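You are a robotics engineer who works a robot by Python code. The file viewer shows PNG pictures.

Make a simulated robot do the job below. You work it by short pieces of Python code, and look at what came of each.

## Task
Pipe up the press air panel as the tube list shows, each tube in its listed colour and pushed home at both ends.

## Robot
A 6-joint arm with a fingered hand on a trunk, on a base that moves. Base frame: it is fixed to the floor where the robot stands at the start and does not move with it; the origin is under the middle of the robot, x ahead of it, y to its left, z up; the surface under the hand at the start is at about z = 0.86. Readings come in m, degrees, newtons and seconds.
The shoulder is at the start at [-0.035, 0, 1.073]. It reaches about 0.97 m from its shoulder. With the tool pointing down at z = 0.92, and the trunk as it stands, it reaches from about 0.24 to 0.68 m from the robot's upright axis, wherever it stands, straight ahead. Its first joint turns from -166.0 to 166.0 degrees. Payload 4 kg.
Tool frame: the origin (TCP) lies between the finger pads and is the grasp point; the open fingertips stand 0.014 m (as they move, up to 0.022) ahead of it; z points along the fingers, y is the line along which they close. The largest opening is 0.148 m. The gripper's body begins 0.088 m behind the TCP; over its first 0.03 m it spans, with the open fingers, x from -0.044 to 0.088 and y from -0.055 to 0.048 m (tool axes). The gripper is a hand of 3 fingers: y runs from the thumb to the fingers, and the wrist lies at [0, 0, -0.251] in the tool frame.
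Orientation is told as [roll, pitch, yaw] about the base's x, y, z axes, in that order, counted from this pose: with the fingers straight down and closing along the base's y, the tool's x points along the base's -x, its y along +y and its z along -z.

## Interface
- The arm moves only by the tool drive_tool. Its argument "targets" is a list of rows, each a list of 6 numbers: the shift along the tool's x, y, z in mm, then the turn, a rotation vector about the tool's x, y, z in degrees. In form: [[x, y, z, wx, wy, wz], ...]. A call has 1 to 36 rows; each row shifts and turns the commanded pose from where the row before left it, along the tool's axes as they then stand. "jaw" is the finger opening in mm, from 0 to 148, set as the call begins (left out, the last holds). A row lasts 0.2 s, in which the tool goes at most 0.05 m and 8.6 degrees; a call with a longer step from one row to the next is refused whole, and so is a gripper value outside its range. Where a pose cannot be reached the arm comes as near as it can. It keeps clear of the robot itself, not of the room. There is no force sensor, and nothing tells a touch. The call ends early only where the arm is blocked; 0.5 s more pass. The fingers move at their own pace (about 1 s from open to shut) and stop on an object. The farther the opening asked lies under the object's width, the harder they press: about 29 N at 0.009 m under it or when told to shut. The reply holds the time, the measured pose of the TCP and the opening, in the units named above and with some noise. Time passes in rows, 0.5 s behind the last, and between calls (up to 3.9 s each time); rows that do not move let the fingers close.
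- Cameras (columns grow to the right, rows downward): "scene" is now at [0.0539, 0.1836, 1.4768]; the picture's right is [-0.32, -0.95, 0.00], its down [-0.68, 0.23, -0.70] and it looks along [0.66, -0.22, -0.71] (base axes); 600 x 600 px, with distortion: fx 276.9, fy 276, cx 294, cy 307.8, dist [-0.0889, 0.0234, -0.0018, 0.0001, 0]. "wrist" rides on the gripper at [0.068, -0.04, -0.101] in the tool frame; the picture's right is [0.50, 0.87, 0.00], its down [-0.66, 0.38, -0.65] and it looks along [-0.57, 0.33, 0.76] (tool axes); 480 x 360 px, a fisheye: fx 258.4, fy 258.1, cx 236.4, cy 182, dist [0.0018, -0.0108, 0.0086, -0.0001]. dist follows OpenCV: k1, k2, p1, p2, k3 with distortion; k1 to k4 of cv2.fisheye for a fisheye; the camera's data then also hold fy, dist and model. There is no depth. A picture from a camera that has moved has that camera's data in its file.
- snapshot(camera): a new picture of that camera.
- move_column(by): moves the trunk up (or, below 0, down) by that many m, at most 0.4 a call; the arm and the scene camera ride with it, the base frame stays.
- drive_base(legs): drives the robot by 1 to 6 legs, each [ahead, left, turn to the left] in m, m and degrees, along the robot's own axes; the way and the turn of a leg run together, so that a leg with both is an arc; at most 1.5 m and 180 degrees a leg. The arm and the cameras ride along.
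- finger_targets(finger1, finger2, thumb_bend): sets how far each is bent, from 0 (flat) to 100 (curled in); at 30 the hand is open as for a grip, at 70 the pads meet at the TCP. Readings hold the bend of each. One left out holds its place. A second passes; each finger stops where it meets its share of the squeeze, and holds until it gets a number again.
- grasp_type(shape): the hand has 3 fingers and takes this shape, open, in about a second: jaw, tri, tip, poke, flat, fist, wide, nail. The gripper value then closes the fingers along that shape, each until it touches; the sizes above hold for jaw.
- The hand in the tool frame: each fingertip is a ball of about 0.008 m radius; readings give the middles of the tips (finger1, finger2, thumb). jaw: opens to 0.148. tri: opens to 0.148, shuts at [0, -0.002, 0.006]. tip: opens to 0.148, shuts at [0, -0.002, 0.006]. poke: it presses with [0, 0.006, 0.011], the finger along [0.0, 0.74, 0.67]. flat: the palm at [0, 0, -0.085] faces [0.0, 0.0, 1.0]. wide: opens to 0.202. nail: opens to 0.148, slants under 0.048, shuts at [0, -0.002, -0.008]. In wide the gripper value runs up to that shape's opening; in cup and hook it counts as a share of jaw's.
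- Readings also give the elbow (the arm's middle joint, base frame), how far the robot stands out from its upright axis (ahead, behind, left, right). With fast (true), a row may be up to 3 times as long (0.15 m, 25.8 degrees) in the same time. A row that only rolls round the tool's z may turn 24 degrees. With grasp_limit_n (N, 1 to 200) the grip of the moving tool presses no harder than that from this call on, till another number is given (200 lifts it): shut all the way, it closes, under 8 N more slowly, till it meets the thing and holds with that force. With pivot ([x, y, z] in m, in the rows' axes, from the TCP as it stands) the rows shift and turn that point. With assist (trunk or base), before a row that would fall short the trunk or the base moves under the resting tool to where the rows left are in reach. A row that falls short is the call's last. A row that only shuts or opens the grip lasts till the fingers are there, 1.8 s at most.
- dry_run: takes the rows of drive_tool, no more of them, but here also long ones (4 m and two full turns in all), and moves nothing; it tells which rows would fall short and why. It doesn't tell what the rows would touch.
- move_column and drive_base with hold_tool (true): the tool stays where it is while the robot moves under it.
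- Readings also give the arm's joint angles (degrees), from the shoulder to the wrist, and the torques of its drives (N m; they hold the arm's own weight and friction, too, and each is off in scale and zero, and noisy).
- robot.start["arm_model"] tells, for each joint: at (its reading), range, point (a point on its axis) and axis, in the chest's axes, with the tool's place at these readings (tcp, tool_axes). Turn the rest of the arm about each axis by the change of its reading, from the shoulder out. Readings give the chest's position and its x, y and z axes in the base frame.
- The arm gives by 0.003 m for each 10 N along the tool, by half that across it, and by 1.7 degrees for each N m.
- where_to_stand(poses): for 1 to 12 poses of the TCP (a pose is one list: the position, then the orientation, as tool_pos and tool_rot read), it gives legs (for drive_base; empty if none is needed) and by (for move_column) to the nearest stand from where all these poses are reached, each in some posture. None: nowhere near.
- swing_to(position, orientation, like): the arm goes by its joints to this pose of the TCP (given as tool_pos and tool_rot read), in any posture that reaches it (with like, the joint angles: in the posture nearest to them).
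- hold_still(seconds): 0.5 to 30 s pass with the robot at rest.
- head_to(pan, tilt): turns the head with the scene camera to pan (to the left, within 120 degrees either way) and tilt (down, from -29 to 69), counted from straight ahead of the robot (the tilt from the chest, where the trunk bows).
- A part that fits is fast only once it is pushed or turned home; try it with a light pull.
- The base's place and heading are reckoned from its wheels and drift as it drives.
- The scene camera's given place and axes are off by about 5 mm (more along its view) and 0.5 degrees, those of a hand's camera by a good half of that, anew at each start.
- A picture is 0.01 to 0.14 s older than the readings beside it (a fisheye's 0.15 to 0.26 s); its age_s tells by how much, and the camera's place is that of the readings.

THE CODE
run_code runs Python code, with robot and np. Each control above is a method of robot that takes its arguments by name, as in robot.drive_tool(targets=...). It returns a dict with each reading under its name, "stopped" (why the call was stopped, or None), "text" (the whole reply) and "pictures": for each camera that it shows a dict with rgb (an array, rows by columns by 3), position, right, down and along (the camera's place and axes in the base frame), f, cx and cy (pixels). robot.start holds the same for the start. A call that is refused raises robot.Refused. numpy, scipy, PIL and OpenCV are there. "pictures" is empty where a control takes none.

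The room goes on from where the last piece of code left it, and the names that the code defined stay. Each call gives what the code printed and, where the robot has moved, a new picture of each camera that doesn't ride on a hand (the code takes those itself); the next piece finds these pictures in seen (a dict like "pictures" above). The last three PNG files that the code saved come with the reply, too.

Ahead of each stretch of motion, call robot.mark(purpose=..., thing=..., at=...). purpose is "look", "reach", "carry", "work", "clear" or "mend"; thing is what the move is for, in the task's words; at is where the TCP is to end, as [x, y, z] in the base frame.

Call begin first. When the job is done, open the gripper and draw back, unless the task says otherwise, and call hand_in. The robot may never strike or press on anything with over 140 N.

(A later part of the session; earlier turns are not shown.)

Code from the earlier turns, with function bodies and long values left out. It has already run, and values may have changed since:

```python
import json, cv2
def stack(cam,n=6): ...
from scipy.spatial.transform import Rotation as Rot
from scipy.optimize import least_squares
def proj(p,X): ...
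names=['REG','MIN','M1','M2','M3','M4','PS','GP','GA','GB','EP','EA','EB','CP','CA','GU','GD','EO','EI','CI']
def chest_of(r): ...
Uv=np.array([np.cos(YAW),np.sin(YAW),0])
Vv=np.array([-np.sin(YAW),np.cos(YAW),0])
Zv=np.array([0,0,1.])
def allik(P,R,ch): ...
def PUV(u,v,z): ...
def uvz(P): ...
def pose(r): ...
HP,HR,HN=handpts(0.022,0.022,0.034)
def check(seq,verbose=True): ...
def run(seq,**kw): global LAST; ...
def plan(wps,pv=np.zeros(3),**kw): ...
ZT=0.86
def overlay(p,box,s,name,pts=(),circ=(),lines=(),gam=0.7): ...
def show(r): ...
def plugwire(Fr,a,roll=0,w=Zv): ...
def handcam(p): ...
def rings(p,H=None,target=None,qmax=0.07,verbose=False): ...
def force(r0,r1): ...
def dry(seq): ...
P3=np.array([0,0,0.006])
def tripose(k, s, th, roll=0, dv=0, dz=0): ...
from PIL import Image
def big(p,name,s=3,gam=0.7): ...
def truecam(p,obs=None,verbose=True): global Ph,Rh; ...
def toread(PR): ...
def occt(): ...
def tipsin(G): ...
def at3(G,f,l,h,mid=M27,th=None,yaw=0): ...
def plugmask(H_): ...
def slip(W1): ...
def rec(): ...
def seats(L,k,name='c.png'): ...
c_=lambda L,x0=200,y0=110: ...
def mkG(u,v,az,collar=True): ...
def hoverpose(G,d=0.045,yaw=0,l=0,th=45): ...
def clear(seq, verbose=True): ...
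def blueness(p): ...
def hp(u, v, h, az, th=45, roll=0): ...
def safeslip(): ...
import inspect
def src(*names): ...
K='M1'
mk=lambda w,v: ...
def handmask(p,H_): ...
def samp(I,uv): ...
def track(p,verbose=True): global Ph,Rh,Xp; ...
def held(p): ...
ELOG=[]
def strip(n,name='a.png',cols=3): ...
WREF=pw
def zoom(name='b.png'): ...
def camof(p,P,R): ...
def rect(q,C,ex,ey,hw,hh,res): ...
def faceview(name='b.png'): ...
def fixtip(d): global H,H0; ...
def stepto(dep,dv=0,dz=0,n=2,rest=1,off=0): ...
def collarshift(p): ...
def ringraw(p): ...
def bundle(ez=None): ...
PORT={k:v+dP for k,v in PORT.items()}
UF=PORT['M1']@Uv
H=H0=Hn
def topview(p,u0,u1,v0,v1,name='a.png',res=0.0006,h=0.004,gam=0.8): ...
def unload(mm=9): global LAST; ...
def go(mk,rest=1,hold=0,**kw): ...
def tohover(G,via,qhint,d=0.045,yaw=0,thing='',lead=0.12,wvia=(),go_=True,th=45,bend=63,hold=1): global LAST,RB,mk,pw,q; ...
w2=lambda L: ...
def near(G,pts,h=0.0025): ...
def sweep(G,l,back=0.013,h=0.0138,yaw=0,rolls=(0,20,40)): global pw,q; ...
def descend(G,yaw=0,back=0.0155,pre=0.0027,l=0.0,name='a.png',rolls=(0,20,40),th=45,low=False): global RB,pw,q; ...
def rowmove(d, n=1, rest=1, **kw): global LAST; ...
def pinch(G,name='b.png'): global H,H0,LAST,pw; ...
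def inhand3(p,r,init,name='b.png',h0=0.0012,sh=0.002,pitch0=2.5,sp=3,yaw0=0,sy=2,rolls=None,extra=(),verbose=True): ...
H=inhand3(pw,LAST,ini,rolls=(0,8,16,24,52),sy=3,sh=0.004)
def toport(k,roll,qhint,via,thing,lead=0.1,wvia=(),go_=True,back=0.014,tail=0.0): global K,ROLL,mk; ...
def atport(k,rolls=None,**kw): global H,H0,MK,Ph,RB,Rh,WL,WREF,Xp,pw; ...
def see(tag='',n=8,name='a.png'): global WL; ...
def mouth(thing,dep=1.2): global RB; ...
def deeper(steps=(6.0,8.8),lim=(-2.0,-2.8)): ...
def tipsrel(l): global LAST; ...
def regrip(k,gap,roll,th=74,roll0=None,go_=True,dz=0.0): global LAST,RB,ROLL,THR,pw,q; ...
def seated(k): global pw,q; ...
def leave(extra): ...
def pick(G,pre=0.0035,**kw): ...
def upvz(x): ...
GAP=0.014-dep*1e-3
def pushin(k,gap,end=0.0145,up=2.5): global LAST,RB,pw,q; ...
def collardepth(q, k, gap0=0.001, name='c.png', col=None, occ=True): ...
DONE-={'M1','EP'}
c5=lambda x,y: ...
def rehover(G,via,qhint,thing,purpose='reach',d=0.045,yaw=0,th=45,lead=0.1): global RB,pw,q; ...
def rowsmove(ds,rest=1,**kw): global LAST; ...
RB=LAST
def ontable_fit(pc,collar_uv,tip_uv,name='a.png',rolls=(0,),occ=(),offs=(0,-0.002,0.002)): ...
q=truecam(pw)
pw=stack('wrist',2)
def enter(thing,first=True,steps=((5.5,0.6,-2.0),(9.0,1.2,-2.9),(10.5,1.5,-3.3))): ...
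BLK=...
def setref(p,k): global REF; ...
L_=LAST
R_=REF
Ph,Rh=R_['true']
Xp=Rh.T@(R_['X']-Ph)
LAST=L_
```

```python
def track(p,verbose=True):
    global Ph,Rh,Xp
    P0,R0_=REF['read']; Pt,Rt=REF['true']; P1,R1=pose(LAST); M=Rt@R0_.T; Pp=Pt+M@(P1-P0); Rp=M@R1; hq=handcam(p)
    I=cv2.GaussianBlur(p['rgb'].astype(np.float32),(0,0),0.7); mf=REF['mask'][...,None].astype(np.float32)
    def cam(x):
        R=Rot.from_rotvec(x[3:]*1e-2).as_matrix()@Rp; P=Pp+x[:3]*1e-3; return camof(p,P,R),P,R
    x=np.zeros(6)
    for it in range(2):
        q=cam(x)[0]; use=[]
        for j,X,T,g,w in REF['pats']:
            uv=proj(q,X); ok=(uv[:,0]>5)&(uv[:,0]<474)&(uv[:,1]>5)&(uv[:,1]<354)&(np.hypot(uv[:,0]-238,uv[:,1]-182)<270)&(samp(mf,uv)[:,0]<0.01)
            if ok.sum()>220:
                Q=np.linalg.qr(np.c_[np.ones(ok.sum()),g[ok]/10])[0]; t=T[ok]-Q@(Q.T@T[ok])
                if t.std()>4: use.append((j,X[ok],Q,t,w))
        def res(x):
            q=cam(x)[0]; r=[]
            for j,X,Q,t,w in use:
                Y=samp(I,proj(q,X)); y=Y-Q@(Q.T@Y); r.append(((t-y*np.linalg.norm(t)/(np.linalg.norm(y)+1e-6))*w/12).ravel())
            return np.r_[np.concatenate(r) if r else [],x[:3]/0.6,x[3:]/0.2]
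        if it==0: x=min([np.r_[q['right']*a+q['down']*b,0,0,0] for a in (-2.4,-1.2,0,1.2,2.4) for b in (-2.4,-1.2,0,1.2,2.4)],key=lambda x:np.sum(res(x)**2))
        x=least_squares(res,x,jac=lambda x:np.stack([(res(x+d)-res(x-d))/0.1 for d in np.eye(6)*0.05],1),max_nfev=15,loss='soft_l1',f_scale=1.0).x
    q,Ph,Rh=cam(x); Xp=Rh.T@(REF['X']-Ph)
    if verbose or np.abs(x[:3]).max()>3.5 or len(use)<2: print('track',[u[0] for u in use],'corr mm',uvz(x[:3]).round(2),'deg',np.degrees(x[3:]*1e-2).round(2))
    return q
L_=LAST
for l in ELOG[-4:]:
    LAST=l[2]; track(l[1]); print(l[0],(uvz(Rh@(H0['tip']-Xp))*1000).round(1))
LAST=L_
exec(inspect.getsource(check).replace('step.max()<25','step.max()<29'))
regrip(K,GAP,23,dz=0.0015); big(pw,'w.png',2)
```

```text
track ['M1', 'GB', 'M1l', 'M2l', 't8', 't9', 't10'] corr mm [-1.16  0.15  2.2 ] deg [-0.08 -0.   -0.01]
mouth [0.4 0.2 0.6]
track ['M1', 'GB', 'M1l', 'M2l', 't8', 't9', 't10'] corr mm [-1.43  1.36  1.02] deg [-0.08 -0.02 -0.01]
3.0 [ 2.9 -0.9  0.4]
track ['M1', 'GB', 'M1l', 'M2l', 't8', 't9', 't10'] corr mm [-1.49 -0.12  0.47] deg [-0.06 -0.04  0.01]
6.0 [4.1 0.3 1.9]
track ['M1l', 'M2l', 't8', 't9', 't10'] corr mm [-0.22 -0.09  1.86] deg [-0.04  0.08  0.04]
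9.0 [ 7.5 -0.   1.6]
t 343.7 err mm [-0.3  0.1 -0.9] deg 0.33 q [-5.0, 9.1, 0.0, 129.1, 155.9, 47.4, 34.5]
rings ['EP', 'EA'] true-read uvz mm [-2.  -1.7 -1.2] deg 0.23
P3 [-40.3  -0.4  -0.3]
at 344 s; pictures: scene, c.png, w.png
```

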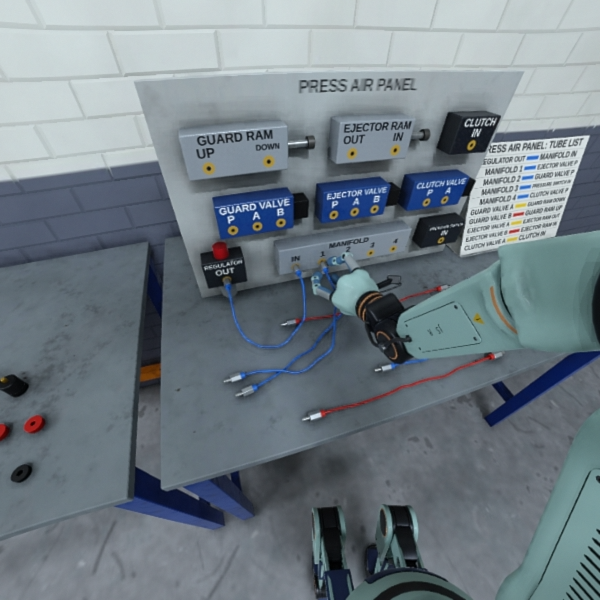

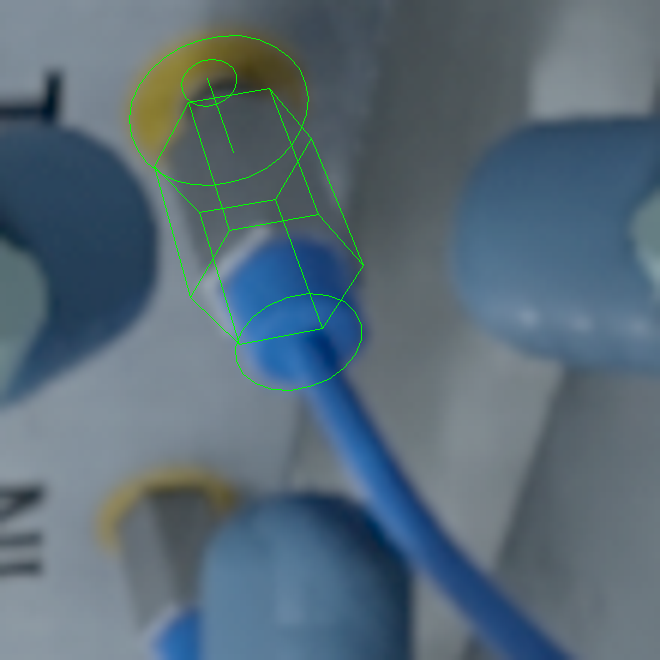

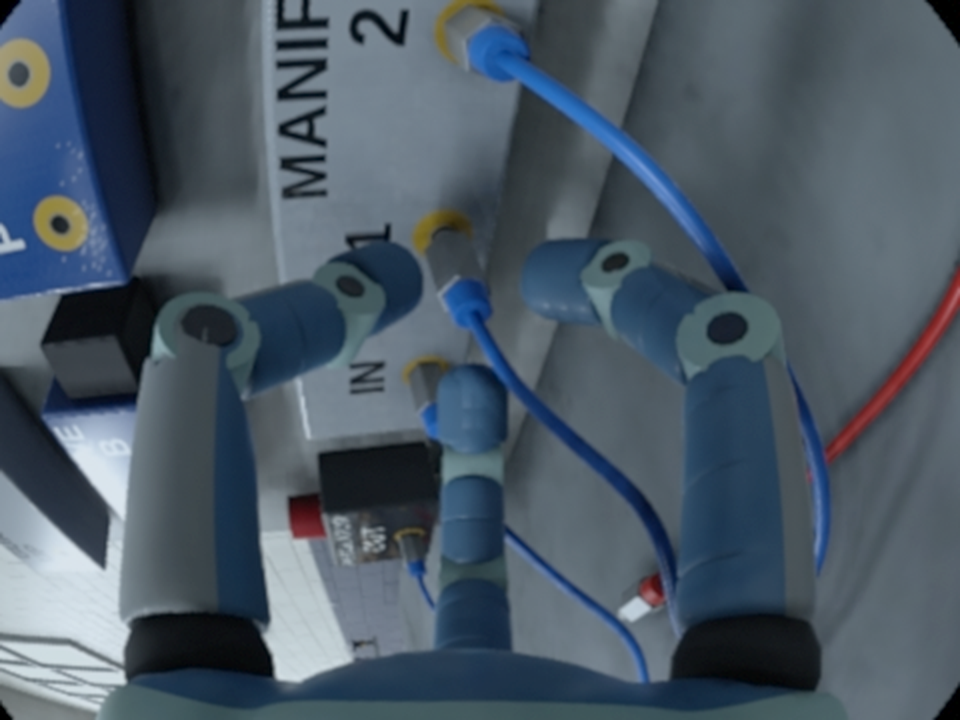

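```python
f=pushin(K,0.0068,end=0.0155,up=2.0); f_=collardepth(q,K,name='b.png')
```

```text
t 346.2 err mm [-0.3 -3.   3.1] deg 0.36 q [-5.5, 10.9, 0.0, 124.4, 155.3, 44.6, 36.4]
346.2 jaw [68.0, 70.0, 70.0] [[0.013, 0.003, 0.0064], [-0.0111, 0.0001, 0.0049], [0.0001, -0.0051, 0.004]] 0.0057
F [ 5.1  5.  -7.1] P3 [-16.   -1.9   4.7] tips u [-16.5 -17.1 -16.6]
M1 gap mm -1.8 off [0.4 0.9] rms 6.3
at 346 s; pictures: scene, c.png, b.png
```

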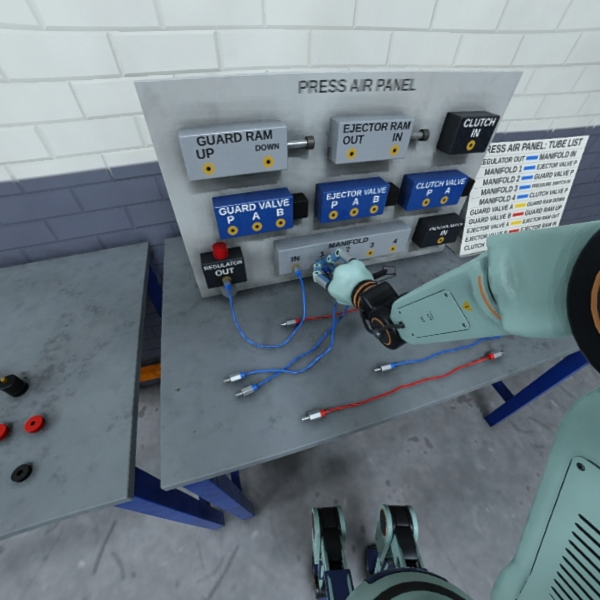

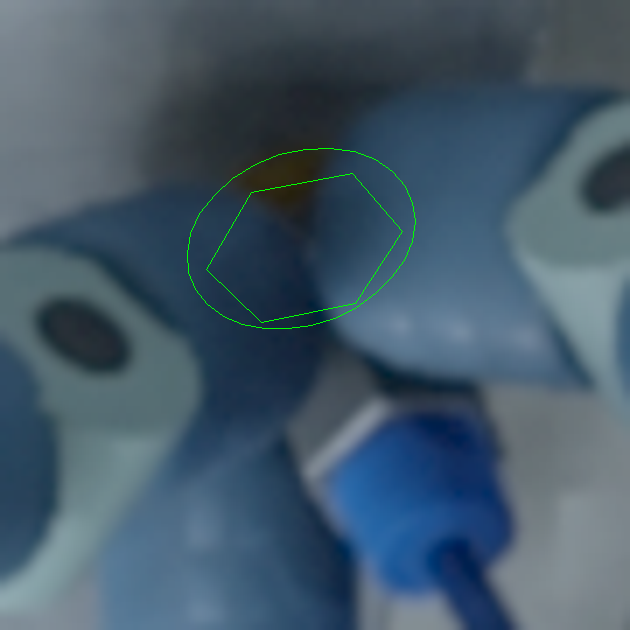

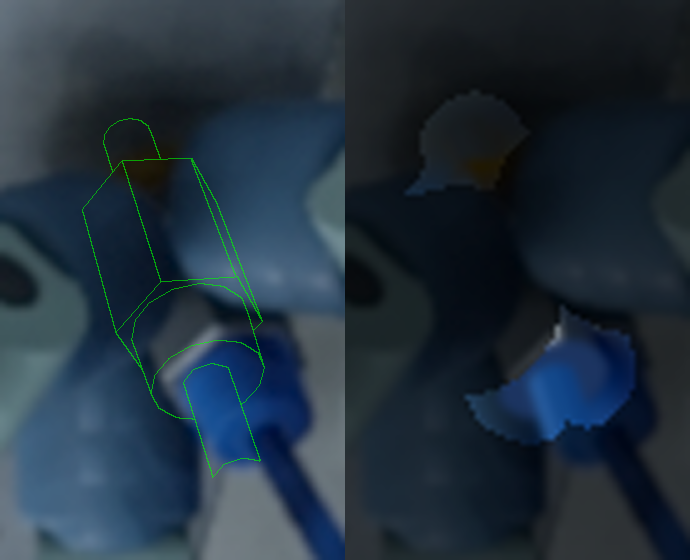

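```python
ch=chest_of(LAST)
for k in ('M1','EP','GP','M3','PS','GA','EB','GU','EO','CI'):
    print(k,[(ro,[int(x) for x in [s for s in allik(*tripose(k,0.022,87,ro),ch) if abs(s[3])<162 and abs(s[5])<170][0][3:]] if any(abs(s[3])<162 and abs(s[5])<170 for s in allik(*tripose(k,0.022,87,ro),ch)) else None) for ro in (-30,-15,0,15,30,45)])
for th,ro in ((84,35),(84,42),(87,45)):
    P,R=tripose(K,0.022,th,ro); W=P+HP@R.T; print(th,ro,allik(P,R,ch)[1],round((W[:,2]-HR).min()-ZT,3))
```

```text
M1 [(-30, [-5, -66, 150]), (-15, [-7, -66, 165]), (0, None), (15, [-10, -66, -163]), (30, [-11, -66, -148]), (45, [-12, -67, -132])]
EP [(-30, [-10, -47, 154]), (-15, None), (0, None), (15, [-15, -47, -157]), (30, [-17, -47, -140]), (45, [-18, -48, -125])]
GP [(-30, [33, -53, 121]), (-15, [32, -52, 137]), (0, [30, -52, 153]), (15, [29, -51, 169]), (30, [-153, 51, 5]), (45, [26, -52, -159])]
M3 [(-30, [-26, -65, 162]), (-15, [153, 65, -2]), (0, [-29, -65, -166]), (15, [-30, -65, -151]), (30, [-31, -66, -135]), (45, [-32, -67, -120])]
PS [(-30, [129, 64, 4]), (-15, [-52, -64, -160]), (0, [-53, -65, -144]), (15, [-54, -65, -129]), (30, [-55, -66, -113]), (45, [-55, -67, -98])]
GA [(-30, [25, -51, 127]), (-15, [23, -50, 143]), (0, [22, -49, 159]), (15, [-160, 49, -5]), (30, [19, -49, -168]), (45, [17, -50, -152])]
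EB [(-30, [151, 49, -10]), (-15, [149, 49, 7]), (0, [-32, -49, -157]), (15, [-34, -50, -141]), (30, [-35, -51, -125]), (45, [-36, -52, -110])]
GU [(-30, [51, -42, 99]), (-15, [50, -41, 114]), (0, [49, -40, 130]), (15, [48, -39, 146]), (30, [46, -39, 163]), (45, [-136, 38, 0])]
EO [(-30, [-23, -28, 169]), (-15, [154, 28, 6]), (0, [-28, -28, -156]), (15, [-31, -29, -139]), (30, [-33, -30, -122]), (45, [-34, -31, -106])]
CI [(-30, [-68, -50, -146]), (-15, [-69, -50, -130]), (0, [-70, -51, -114]), (15, [-71, -52, -99]), (30, [-71, -53, -84]), (45, [-70, -54, -69])]
84 35 [ -7.  16. 129. 165.  62.  39.] 0.03
84 42 [ -7.  16. 129. 164.  63.  47.] 0.027
87 45 [ -8.  18. 129. 168.  67.  48.] 0.025
at 346 s; pictures: none, as the robot has not moved
```

```python
robot.mark(purpose='mend',thing='plug half in manifold 1',at=tripose(K,0.023,80,30)[0].tolist())
P0,R0_=pose(LAST); T=toread(tripose(K,0.024,80,30))
LAST=robot.drive_tool(targets=[[0]*6],jaw=30)
seq=plan([T],P3,w=4,v=0.006); print(check(seq),dry(seq)); run(seq+[seq[-1]]*2); ROLL=30; THR=80
def attri(k,gap,name='c.png'):
    global pw,q
    pw=stack('wrist',6); o=rings(pw); o.pop(k,None); q=truecam(pw,o); print('P3',(uvz(Ph+Rh@P3-PORT[k])*1000).round(1))
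    overlay(q,(185,110,295,220),6,name,lines=plugwire(PORT[k]-Uv*gap,Uv,20)+[[PORT[k]+0.0095*(np.cos(t)*Vv+np.sin(t)*Zv) for t in np.linspace(0,6.283,30)]],gam=0.55)
attri(K,0.007)
```

```text
rows 5 ok True ikerr 0.0 qend [ -6.  14. 128. 161.  56.  37.] min [ -6.  11. 124. 156.  45.  36.] max [ -6.  14. 128. 161.  56.  37.] step [0. 1. 1. 2. 4. 1.] zmin 0.8977 umax 0.6108
True True
t 349.1 err mm [1.6 0.8 0.2] deg 0.42 q [-5.8, 13.6, 0.0, 127.5, 160.2, 55.4, 38.0]
rings ['EP', 'GD'] true-read uvz mm [-0.1 -0.7 -0.4] deg 0.22
P3 [-20.9  -0.3   1.2]
at 349 s; pictures: scene, c.png
```

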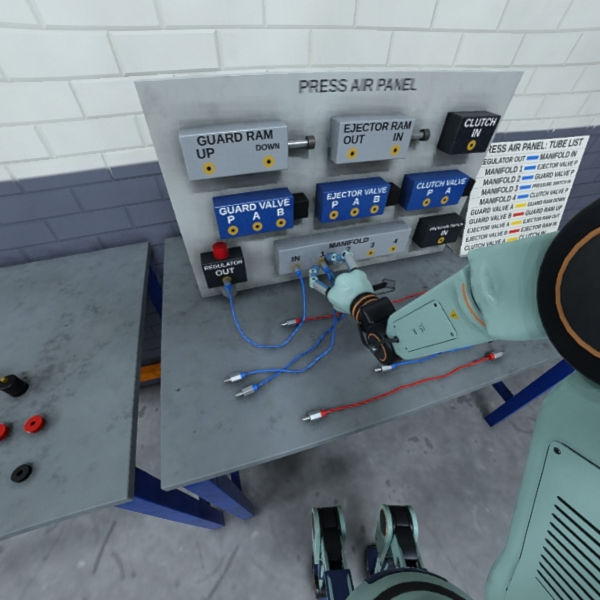

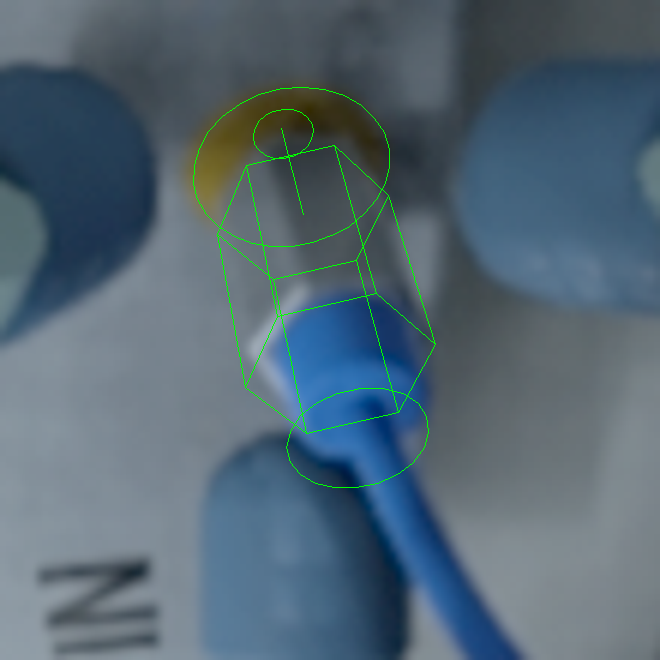

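```python
def gripush(k,gap,extra=0.0105):
    global LAST,RB
    RB=LAST; LAST=robot.drive_tool(targets=[[0]*6],jaw=0); show(LAST); print('closed F',force(RB,LAST))
    d=gap-0.001+extra; n=int(np.ceil(d/0.0032)); rowsmove([Uv*d/n]*n,rest=2); return seated(k)
f=gripush(K,0.0045); f_=collardepth(q,K,name='b.png')
```

```text
350.4 jaw [67.0, 67.0, 68.0] [[0.0131, 0.0069, 0.0067], [-0.0115, 0.0061, 0.0061], [0.0004, -0.0106, 0.0063]] 0.0089
closed F [-0.2  0.7 -1.4]
352.3 jaw [72.0, 71.0, 69.0] [[0.009, -0.0019, 0.002], [-0.009, -0.0013, 0.0025], [-0.0001, -0.0021, 0.0012]] 0.0094
F [  5.7   7.9 -12.3] P3 [-9.7 -3.3  6.3] tips u [-13.3 -13.  -14.1]
M1 gap mm 2.6 off [-0.  -1.1] rms 7.8
at 352 s; pictures: scene, c.png, b.png
```

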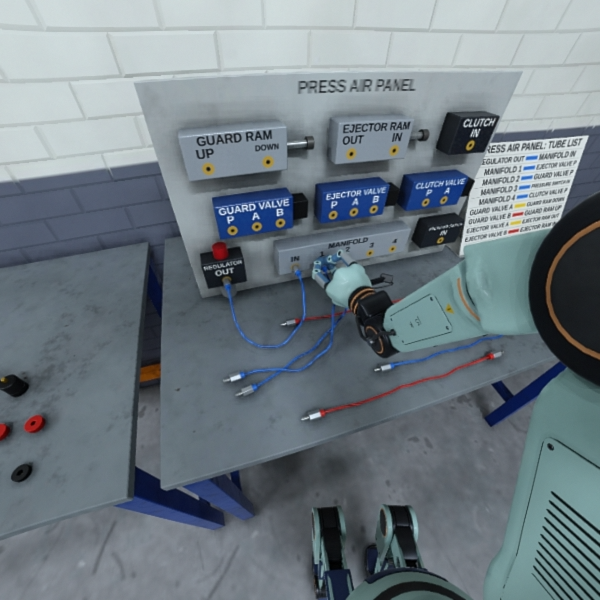

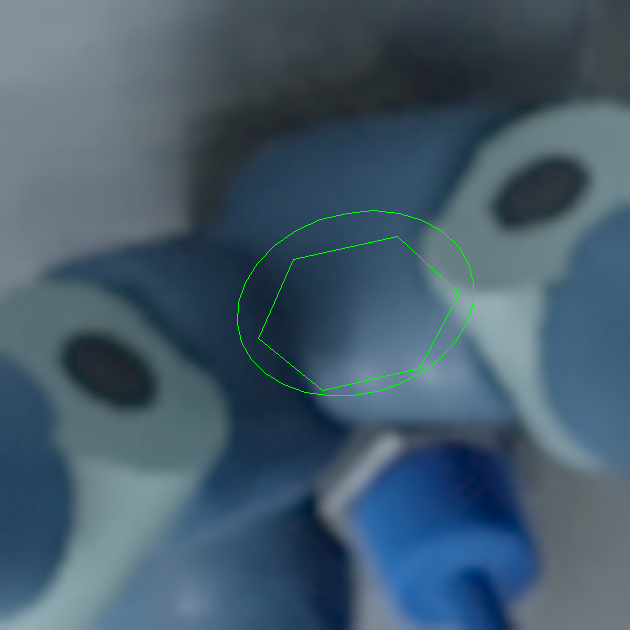

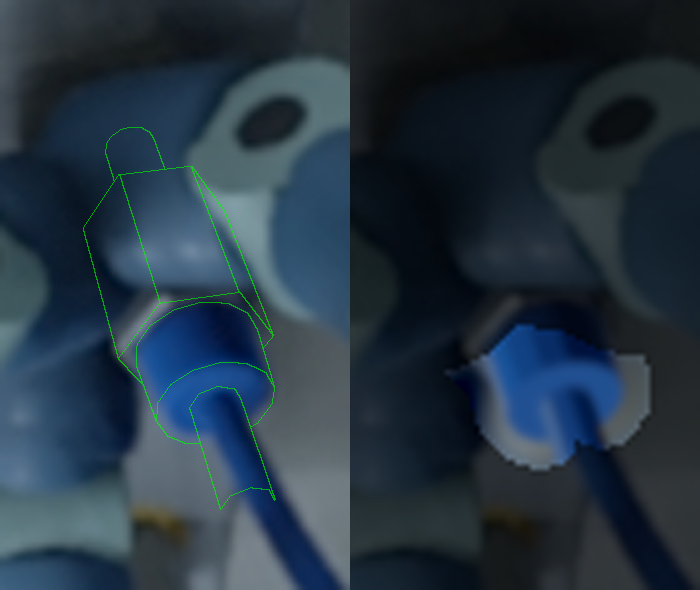

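```python
LAST=robot.drive_tool(targets=[[0]*6],jaw=30)
pw=stack('wrist',4); o=rings(pw); o.pop(K,None); q=truecam(pw,o)
T=toread(tripose(K,0.0325,80,30,**upvz(-0.0015))); seq=plan([T],P3,w=4,v=0.009); print(check(seq),dry(seq)); run(seq+[seq[-1]]*2)
attri(K,0.003); f_=collardepth(q,K,gap0=0.003,name='b.png',occ=False)
```

```text
rings ['EP', 'GD'] true-read uvz mm [ 1.9 -0.5 -1.5] deg 0.34
rows 5 ok True ikerr 0.0 qend [ -5.  13. 130. 160.  57.  38.] min [ -6.  13. 125. 160.  54.  38.] max [ -5.  15. 130. 161.  57.  38.] step [0. 1. 1. 0. 1. 0.] zmin 0.8965 umax 0.6134
True True
t 355.0 err mm [ 3.6  1.1 -0.2] deg 0.42 q [-5.7, 13.3, 0.0, 129.1, 160.5, 57.2, 37.2]
rings ['EP', 'GD'] true-read uvz mm [ 0.5 -1.3 -1.2] deg 0.35
P3 [-30.1  -0.1  -1.2]
M1 gap mm 1.6 off [ 0.3 -0.7] rms 7.9
at 355 s; pictures: scene, c.png, b.png
```

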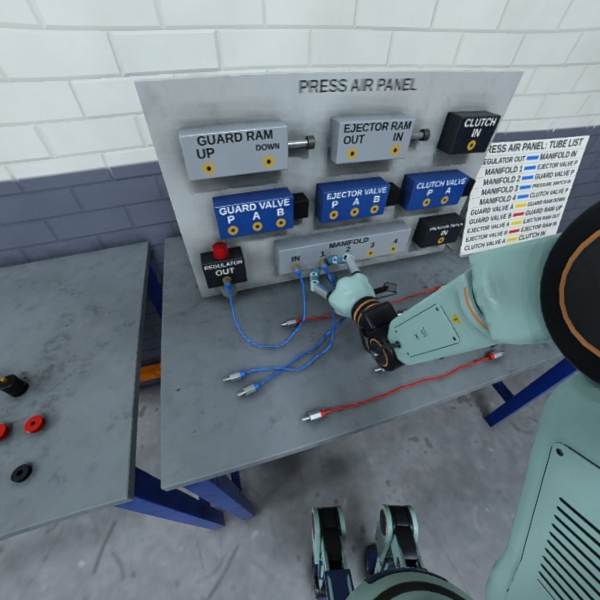

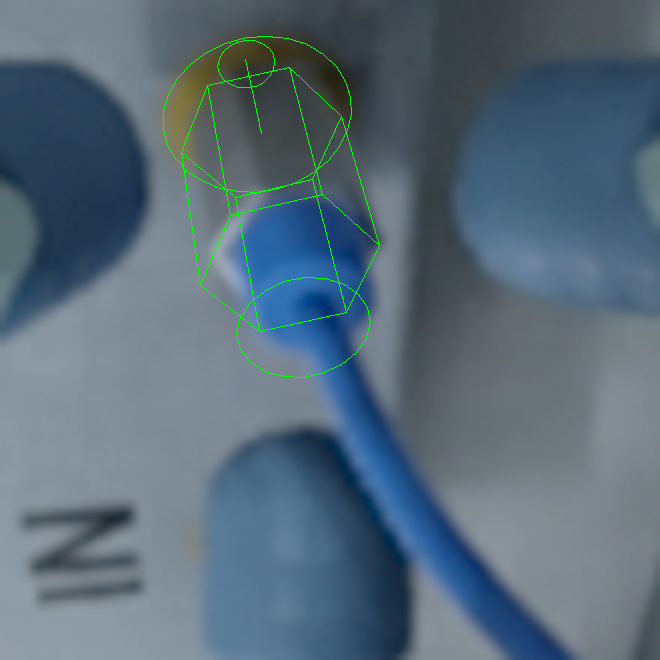

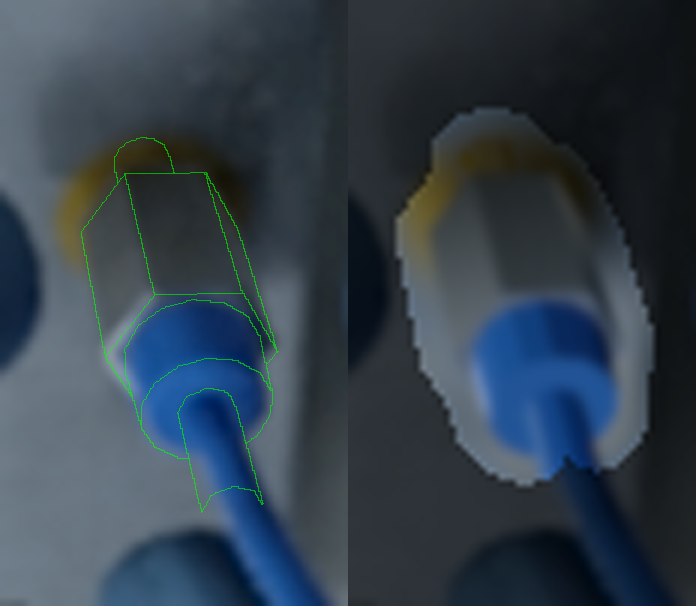

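```python
RB=LAST; LAST=robot.drive_tool(targets=[[0]*6],jaw=0); show(LAST); f=seated(K)
```

```text
356.7 jaw [70.0, 70.0, 69.0] [[0.0084, 0.0047, 0.004], [-0.0077, 0.0033, 0.0045], [0.0, -0.0078, 0.004]] 0.0056
356.7 jaw [70.0, 70.0, 69.0] [[0.0084, 0.0047, 0.004], [-0.0077, 0.0033, 0.0045], [0.0, -0.0078, 0.004]] 0.0056
F [ 5.4  0.  -0.9] P3 [-32.4  -0.1  -0.3] tips u [-35.1 -34.4 -33. ]
at 357 s; pictures: scene, c.png
```

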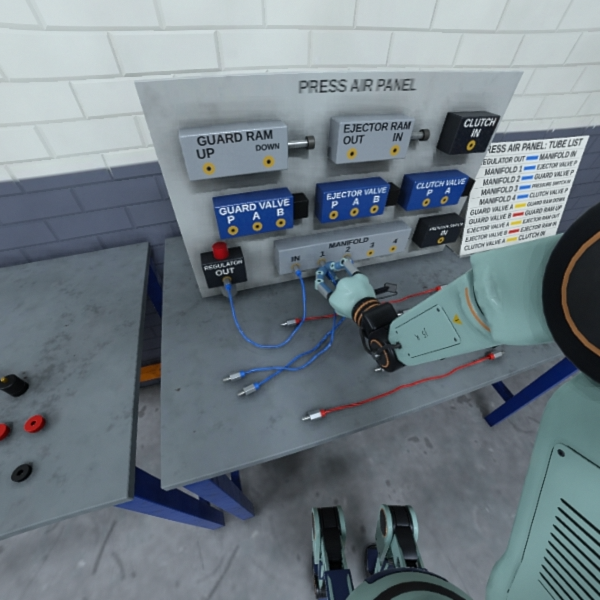

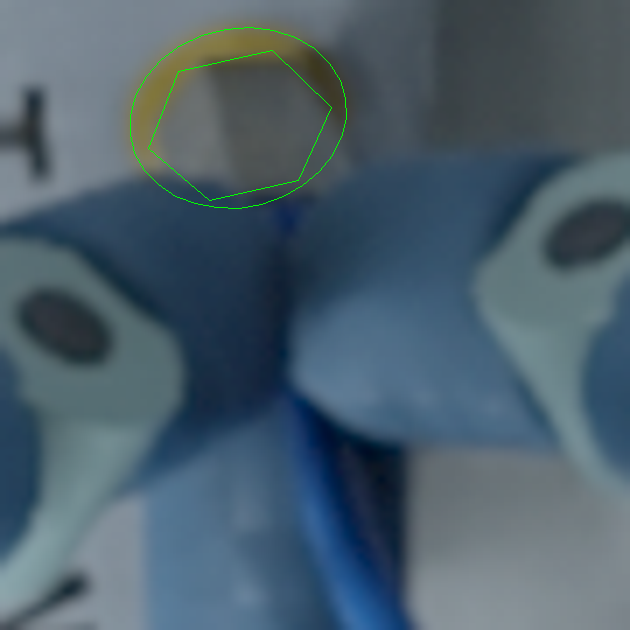

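```python
rowsmove([Uv*0.003]*3,rest=2); f=seated(K)
```

```text
358.1 jaw [70.0, 70.0, 69.0] [[0.0081, 0.0041, 0.0041], [-0.0082, 0.0037, 0.005], [0.0005, -0.0066, 0.0035]] 0.0053
F [27.7  2.4 -3.2] P3 [-31.6  -0.9   0.3] tips u [-34.1 -33.2 -32.9]
at 358 s; pictures: scene, c.png
```

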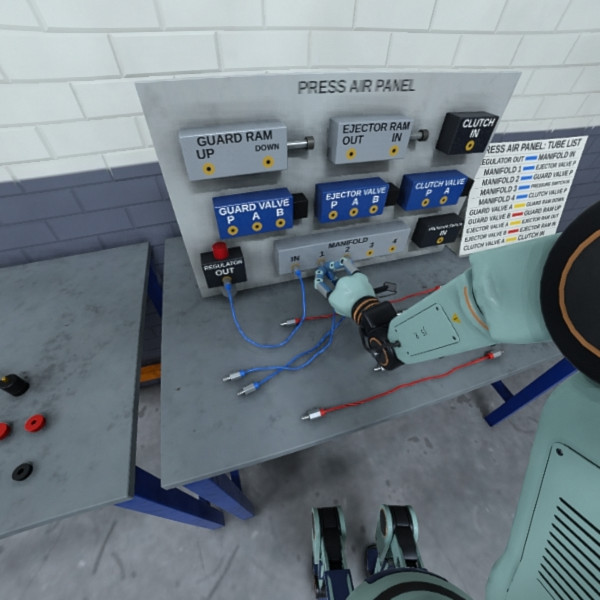

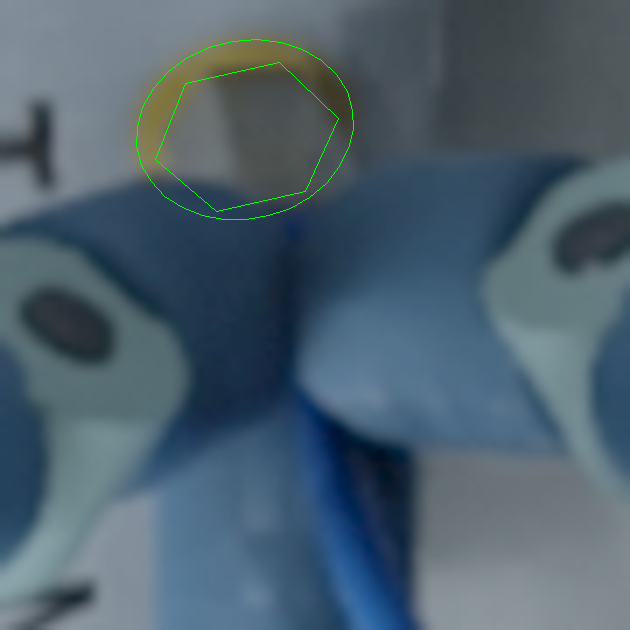

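```python
DONE.add('M1'); ps=stack('scene',8); topview(ps,0.28,0.56,-0.12,0.28,res=0.0004)
```

```text
at 358 s; pictures: a.png
```

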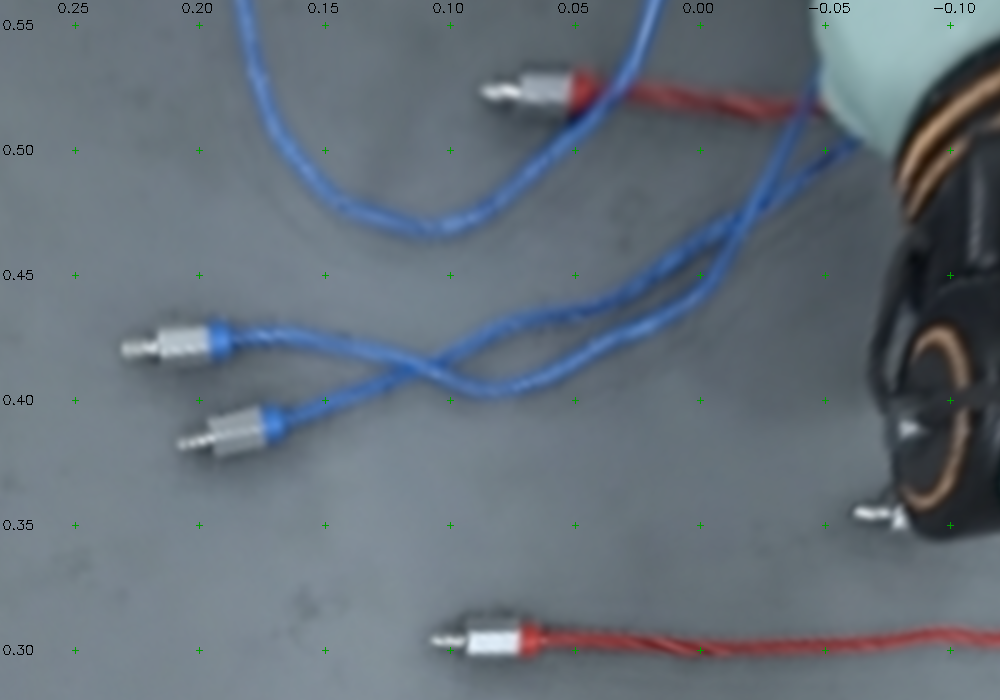

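```python
G=mkG(.423,.186,93); s=allik(*hoverpose(G),chest_of(LAST)); qh=[x for x in s if x[4]>0][0]
ex=[PUV(.47,-.03,.985),PUV(.43,.10,.96)]
if tohover(G,leave(ex),qh,lead=0.2,go_=False):
    unload(11); tohover(G,leave(ex),qh,lead=0.2,thing='blue tube 2, second plug')
```

```text
[ 0.58  -0.039  0.938] az -19 el 30 roll 30
[ 0.527 -0.052  0.961] az -16 el 30 roll 27
[ 0.479 -0.034  0.984] az 1 el 31 roll 19
[ 0.451 -0.004  0.982] az 17 el 29 roll 13
[0.439 0.039 0.975] az 32 el 25 roll 10
[0.433 0.079 0.966] az 47 el 21 roll 7
[0.429 0.11  0.956] az 61 el 16 roll 4
[0.425 0.136 0.939] az 74 el 10 roll 1
[0.424 0.159 0.917] az 87 el 4 roll 0
[0.424 0.17  0.905] az 93 el 0 roll 0
[0.424 0.17  0.905] az 93 el 0 roll 0
rows 19 ok True ikerr 0.0 qend [-16.  11. 108.  48.  63.  59.] min [-16.  -6. 108.  48.  57.  37.] max [ 10.  13. 142. 160.  63.  59.] step [ 4.  4.  4. 11.  1.  2.] zmin 0.8951 umax 0.5873
panel clearance mm 49.7 (0, 'f12')
unloaded F [ 6.1  2.  -2.5]
t 363.6 err mm [ 0.7 -1.2 -0.1] deg 0.45 q [-16.2, 10.7, 0.0, 107.7, 47.7, 63.9, 58.8]
rings [] true-read uvz mm [ 1.6  0.4 -0.3] deg 0.22
at 365 s; pictures: scene, w.png
```

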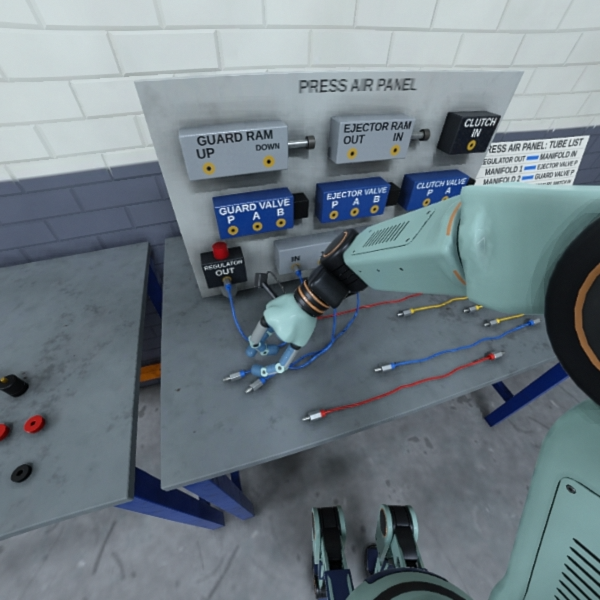

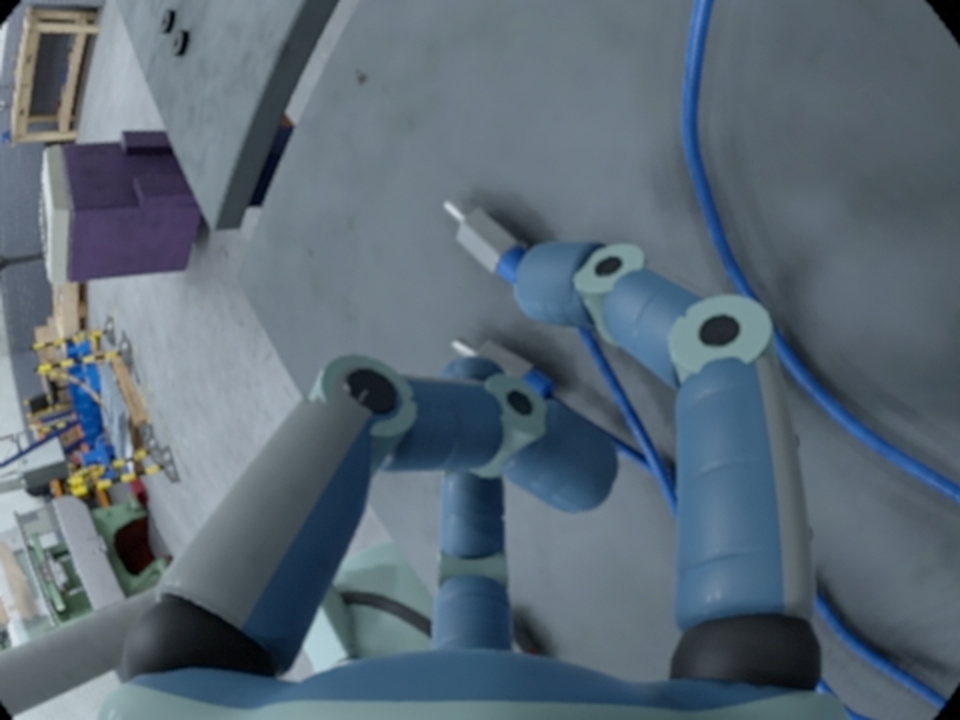

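```python
G=ontable_fit(q,w2([(522,274)])[0],w2([(447,206)])[0],occ=occt(),rolls=(0,20,40),offs=(0,)); t=tipsin(G)
near(G,[(455,345),(485,348),(528,372),(548,390)],0.007); near(G,[(690,120),(715,230),(750,295),(800,370)],0.004)
```

```text
O uvz [0.4225 0.2165 0.8686] az 95.0 init az 96.3 roll 45 rms 3.7
tips in plug frame (fwd,left,up) [[-50.6, -17.1, 35.3], [-48.9, 18.9, 34.6]] hand yaw vs plug -2.1
neighbour in plug frame (fwd,left) mm [[-20.0, 41.0], [-31.0, 32.0], [-49.0, 25.0], [-58.0, 24.0]]
neighbour in plug frame (fwd,left) mm [[-41.0, -72.0], [-66.0, -51.0], [-86.0, -44.0], [-110.0, -39.0]]
at 365 s; pictures: a.png
```

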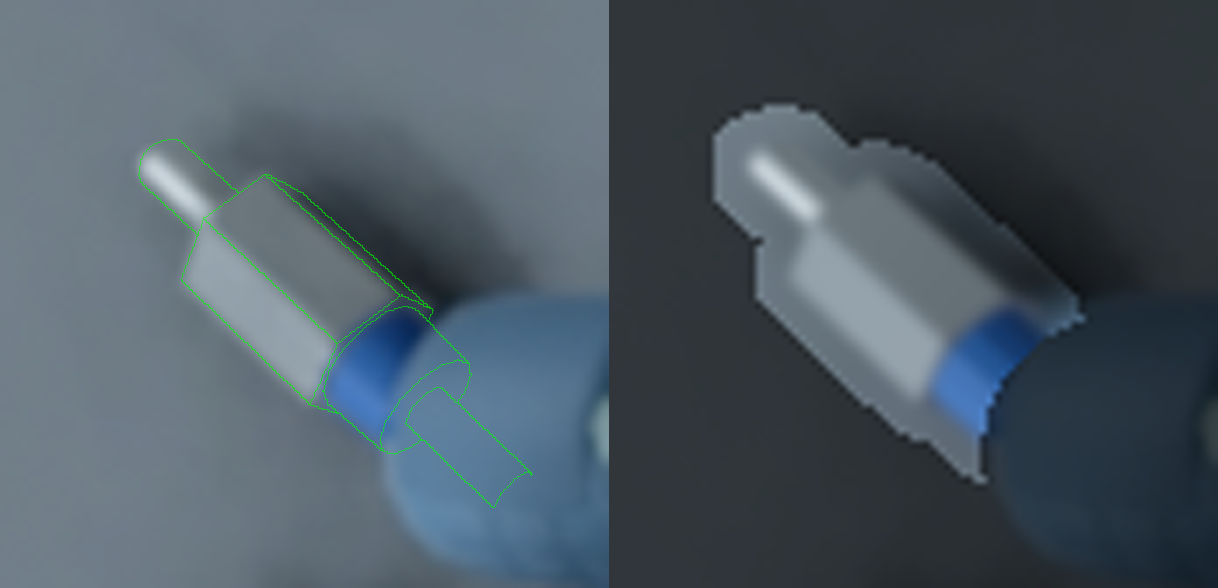

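```python
def sweep(G,l,back=0.012,h=0.0138,yaw=0):
    global pw,q,RB
    ft=np.array(LAST['fingertips']); mid=(ft[0]+ft[1])/2; mid[0]=0; mid[2]=0.006; s=np.sign(l)
    T=lambda h_,l_,f=0: at3(G,-back+f,l_,h_,mid=mid,th=45,yaw=yaw)
    n=int(np.ceil(abs(l)/0.008)); seq=plan([T(0.026,0,-0.002),T(h+0.001,0)],mid,w=6,v=0.016,ramp=1)+[T(h,l*i/n) for i in range(1,n+1)]+[T(h,l-s*0.005)]
    if not dry(seq): raise RuntimeError('dry')
    run(seq+[seq[-1]]); print('F',force(RB,LAST)); pw=stack('wrist',6); q=truecam(pw); big(pw,'w.png',2)
sweep(G,-0.026,h=0.017)
```

```text
t 367.2 err mm [0.  1.1 0.6] deg 0.2 q [-21.3, 16.1, 0.0, 103.9, 48.2, 60.5, 59.5]
F [-0.2 -0.4  1.3]
rings [] true-read uvz mm [ 0.2 -0.  -0.6] deg 0.15
at 367 s; pictures: scene, w.png
```

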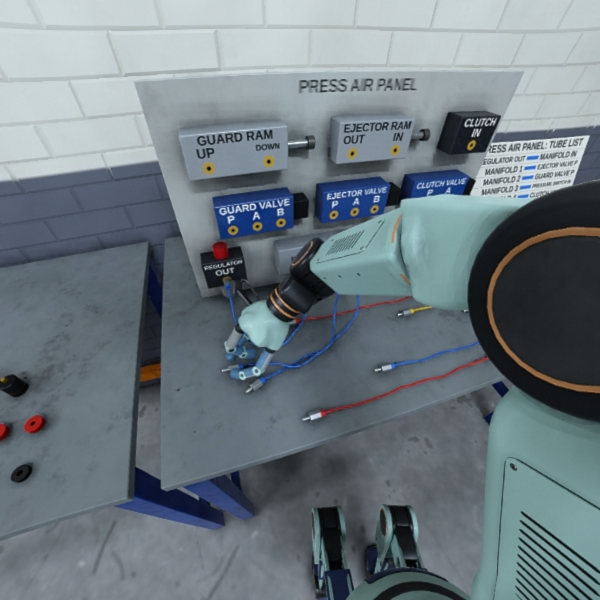

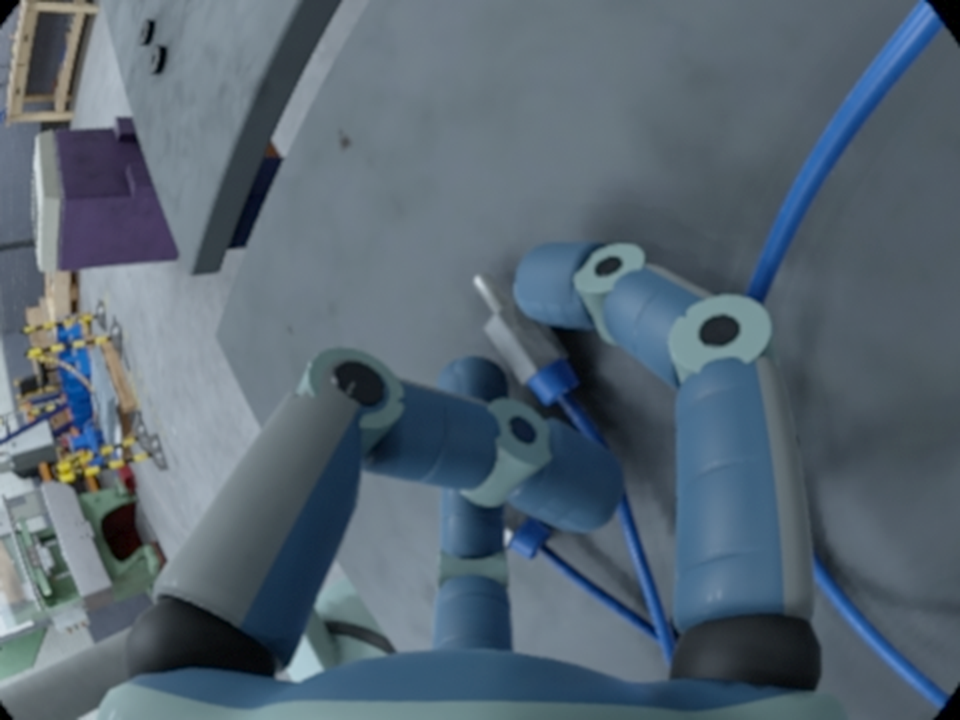

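```python
G=ontable_fit(q,w2([(563,397)])[0],w2([(482,282)])[0],occ=occt(),rolls=(0,20,40),offs=(0,)); t=tipsin(G)
near(G,[(517,535),(540,548)],0.007); near(G,[(600,595),(655,635)],0.003); near(G,[(820,570),(940,695)],0.003)
```

```text
O uvz [0.4412 0.2159 0.8681] az 88.3 init az 87.7 roll -14 rms 6.1
tips in plug frame (fwd,left,up) [[-7.4, -20.4, 10.8], [-11.5, 15.4, 9.9]] hand yaw vs plug 6.9
neighbour in plug frame (fwd,left) mm [[-55.0, 46.0], [-63.0, 40.0]]
neighbour in plug frame (fwd,left) mm [[-87.0, 34.0], [-107.0, 25.0]]
neighbour in plug frame (fwd,left) mm [[-108.0, -33.0], [-170.0, -49.0]]
at 367 s; pictures: a.png
```

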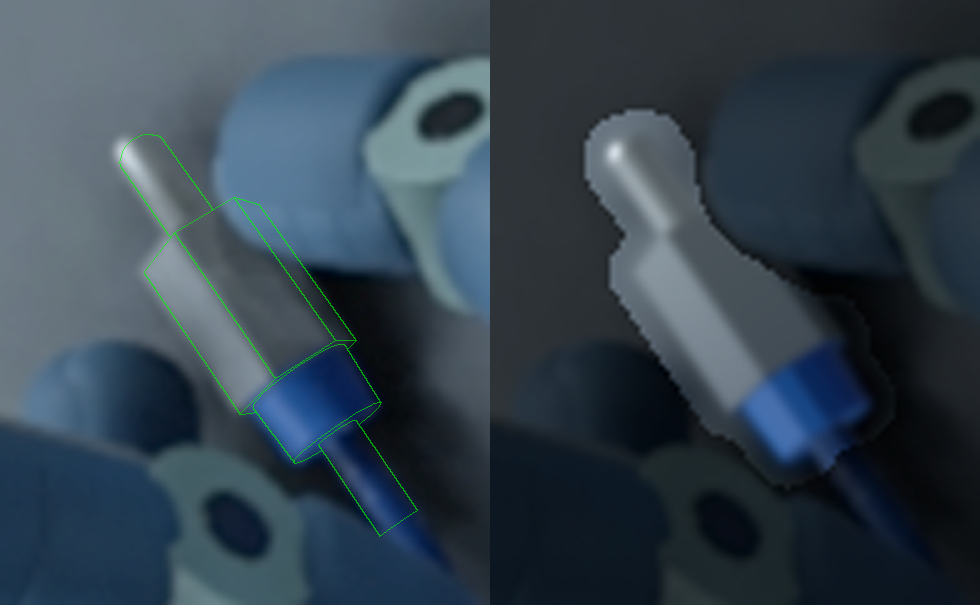

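```python
def descend(G,yaw=0,back=0.0155,pre=0.0027,l=0.0,name='a.png',rolls=(0,20,40),th=45,low=False):
    global pw,q,RB
    ft=np.array(LAST['fingertips']); mid=(ft[0]+ft[1])/2; mid[0]=0; mid[2]=0.006
    T=lambda h,f=0: at3(G,-back+f,l,h,mid=mid,th=th,yaw=yaw)
    seq=plan(([] if low else [T(0.020,-0.002)])+[T(0.012)],mid,w=6,v=0.016,ramp=1)+[T(0.007),T(0.008-pre)]
    if clear(seq,False)<0.003: raise RuntimeError('too near the panel')
    if not dry(seq): raise RuntimeError('dry')
    run(seq+[seq[-1]]*2); f=force(RB,LAST); print('bench force',f)
    pw=stack('wrist',8); q=truecam(pw)
    G=ontable_fit(q,proj(q,G['O']-G['a']*0.026)[0],proj(q,G['O']+G['a']*0.014)[0],occ=occt(),rolls=rolls,name=name); t=tipsin(G)
    return G,t,f
RB=LAST; G=pick(G,pre=0.0032,low=True,yaw=1)
```

```text
t 369.0 err mm [0.1 0.3 1.1] deg 0.32 q [-20.3, 14.5, 0.0, 108.9, 52.4, 55.3, 58.5]
bench force [-1.  -0.1 -9. ]
rings [] true-read uvz mm [ 1.4 -2.2 -0.4] deg 0.11
O uvz [0.4439 0.2147 0.8687] az 88.9 init az 87.4 roll 7 rms 5.3
tips in plug frame (fwd,left,up) [[-15.4, -15.7, -0.6], [-16.4, 19.1, -1.7]] hand yaw vs plug 0.2
369.9 fingers [67.0, 66.0, 100.0] [[0.0124, 0.0051, 0.0061], [-0.0153, 0.0069, 0.0062], [-0.0002, 0.0283, -0.0376]] 0.0363
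370.7 fingers [69.0, 67.0, 100.0] [[0.012, 0.0016, 0.0048], [-0.0132, 0.0023, 0.0054], [-0.0002, 0.0283, -0.0376]] 0.0369
pinch in plug frame mm [-14.2   0.   -0.7] yaw,pitch [0.8 3.1] roll 45 tip(G) [31.9  0.9  7.1] rms 5.91
at 371 s; pictures: scene, a.png, b.png
```

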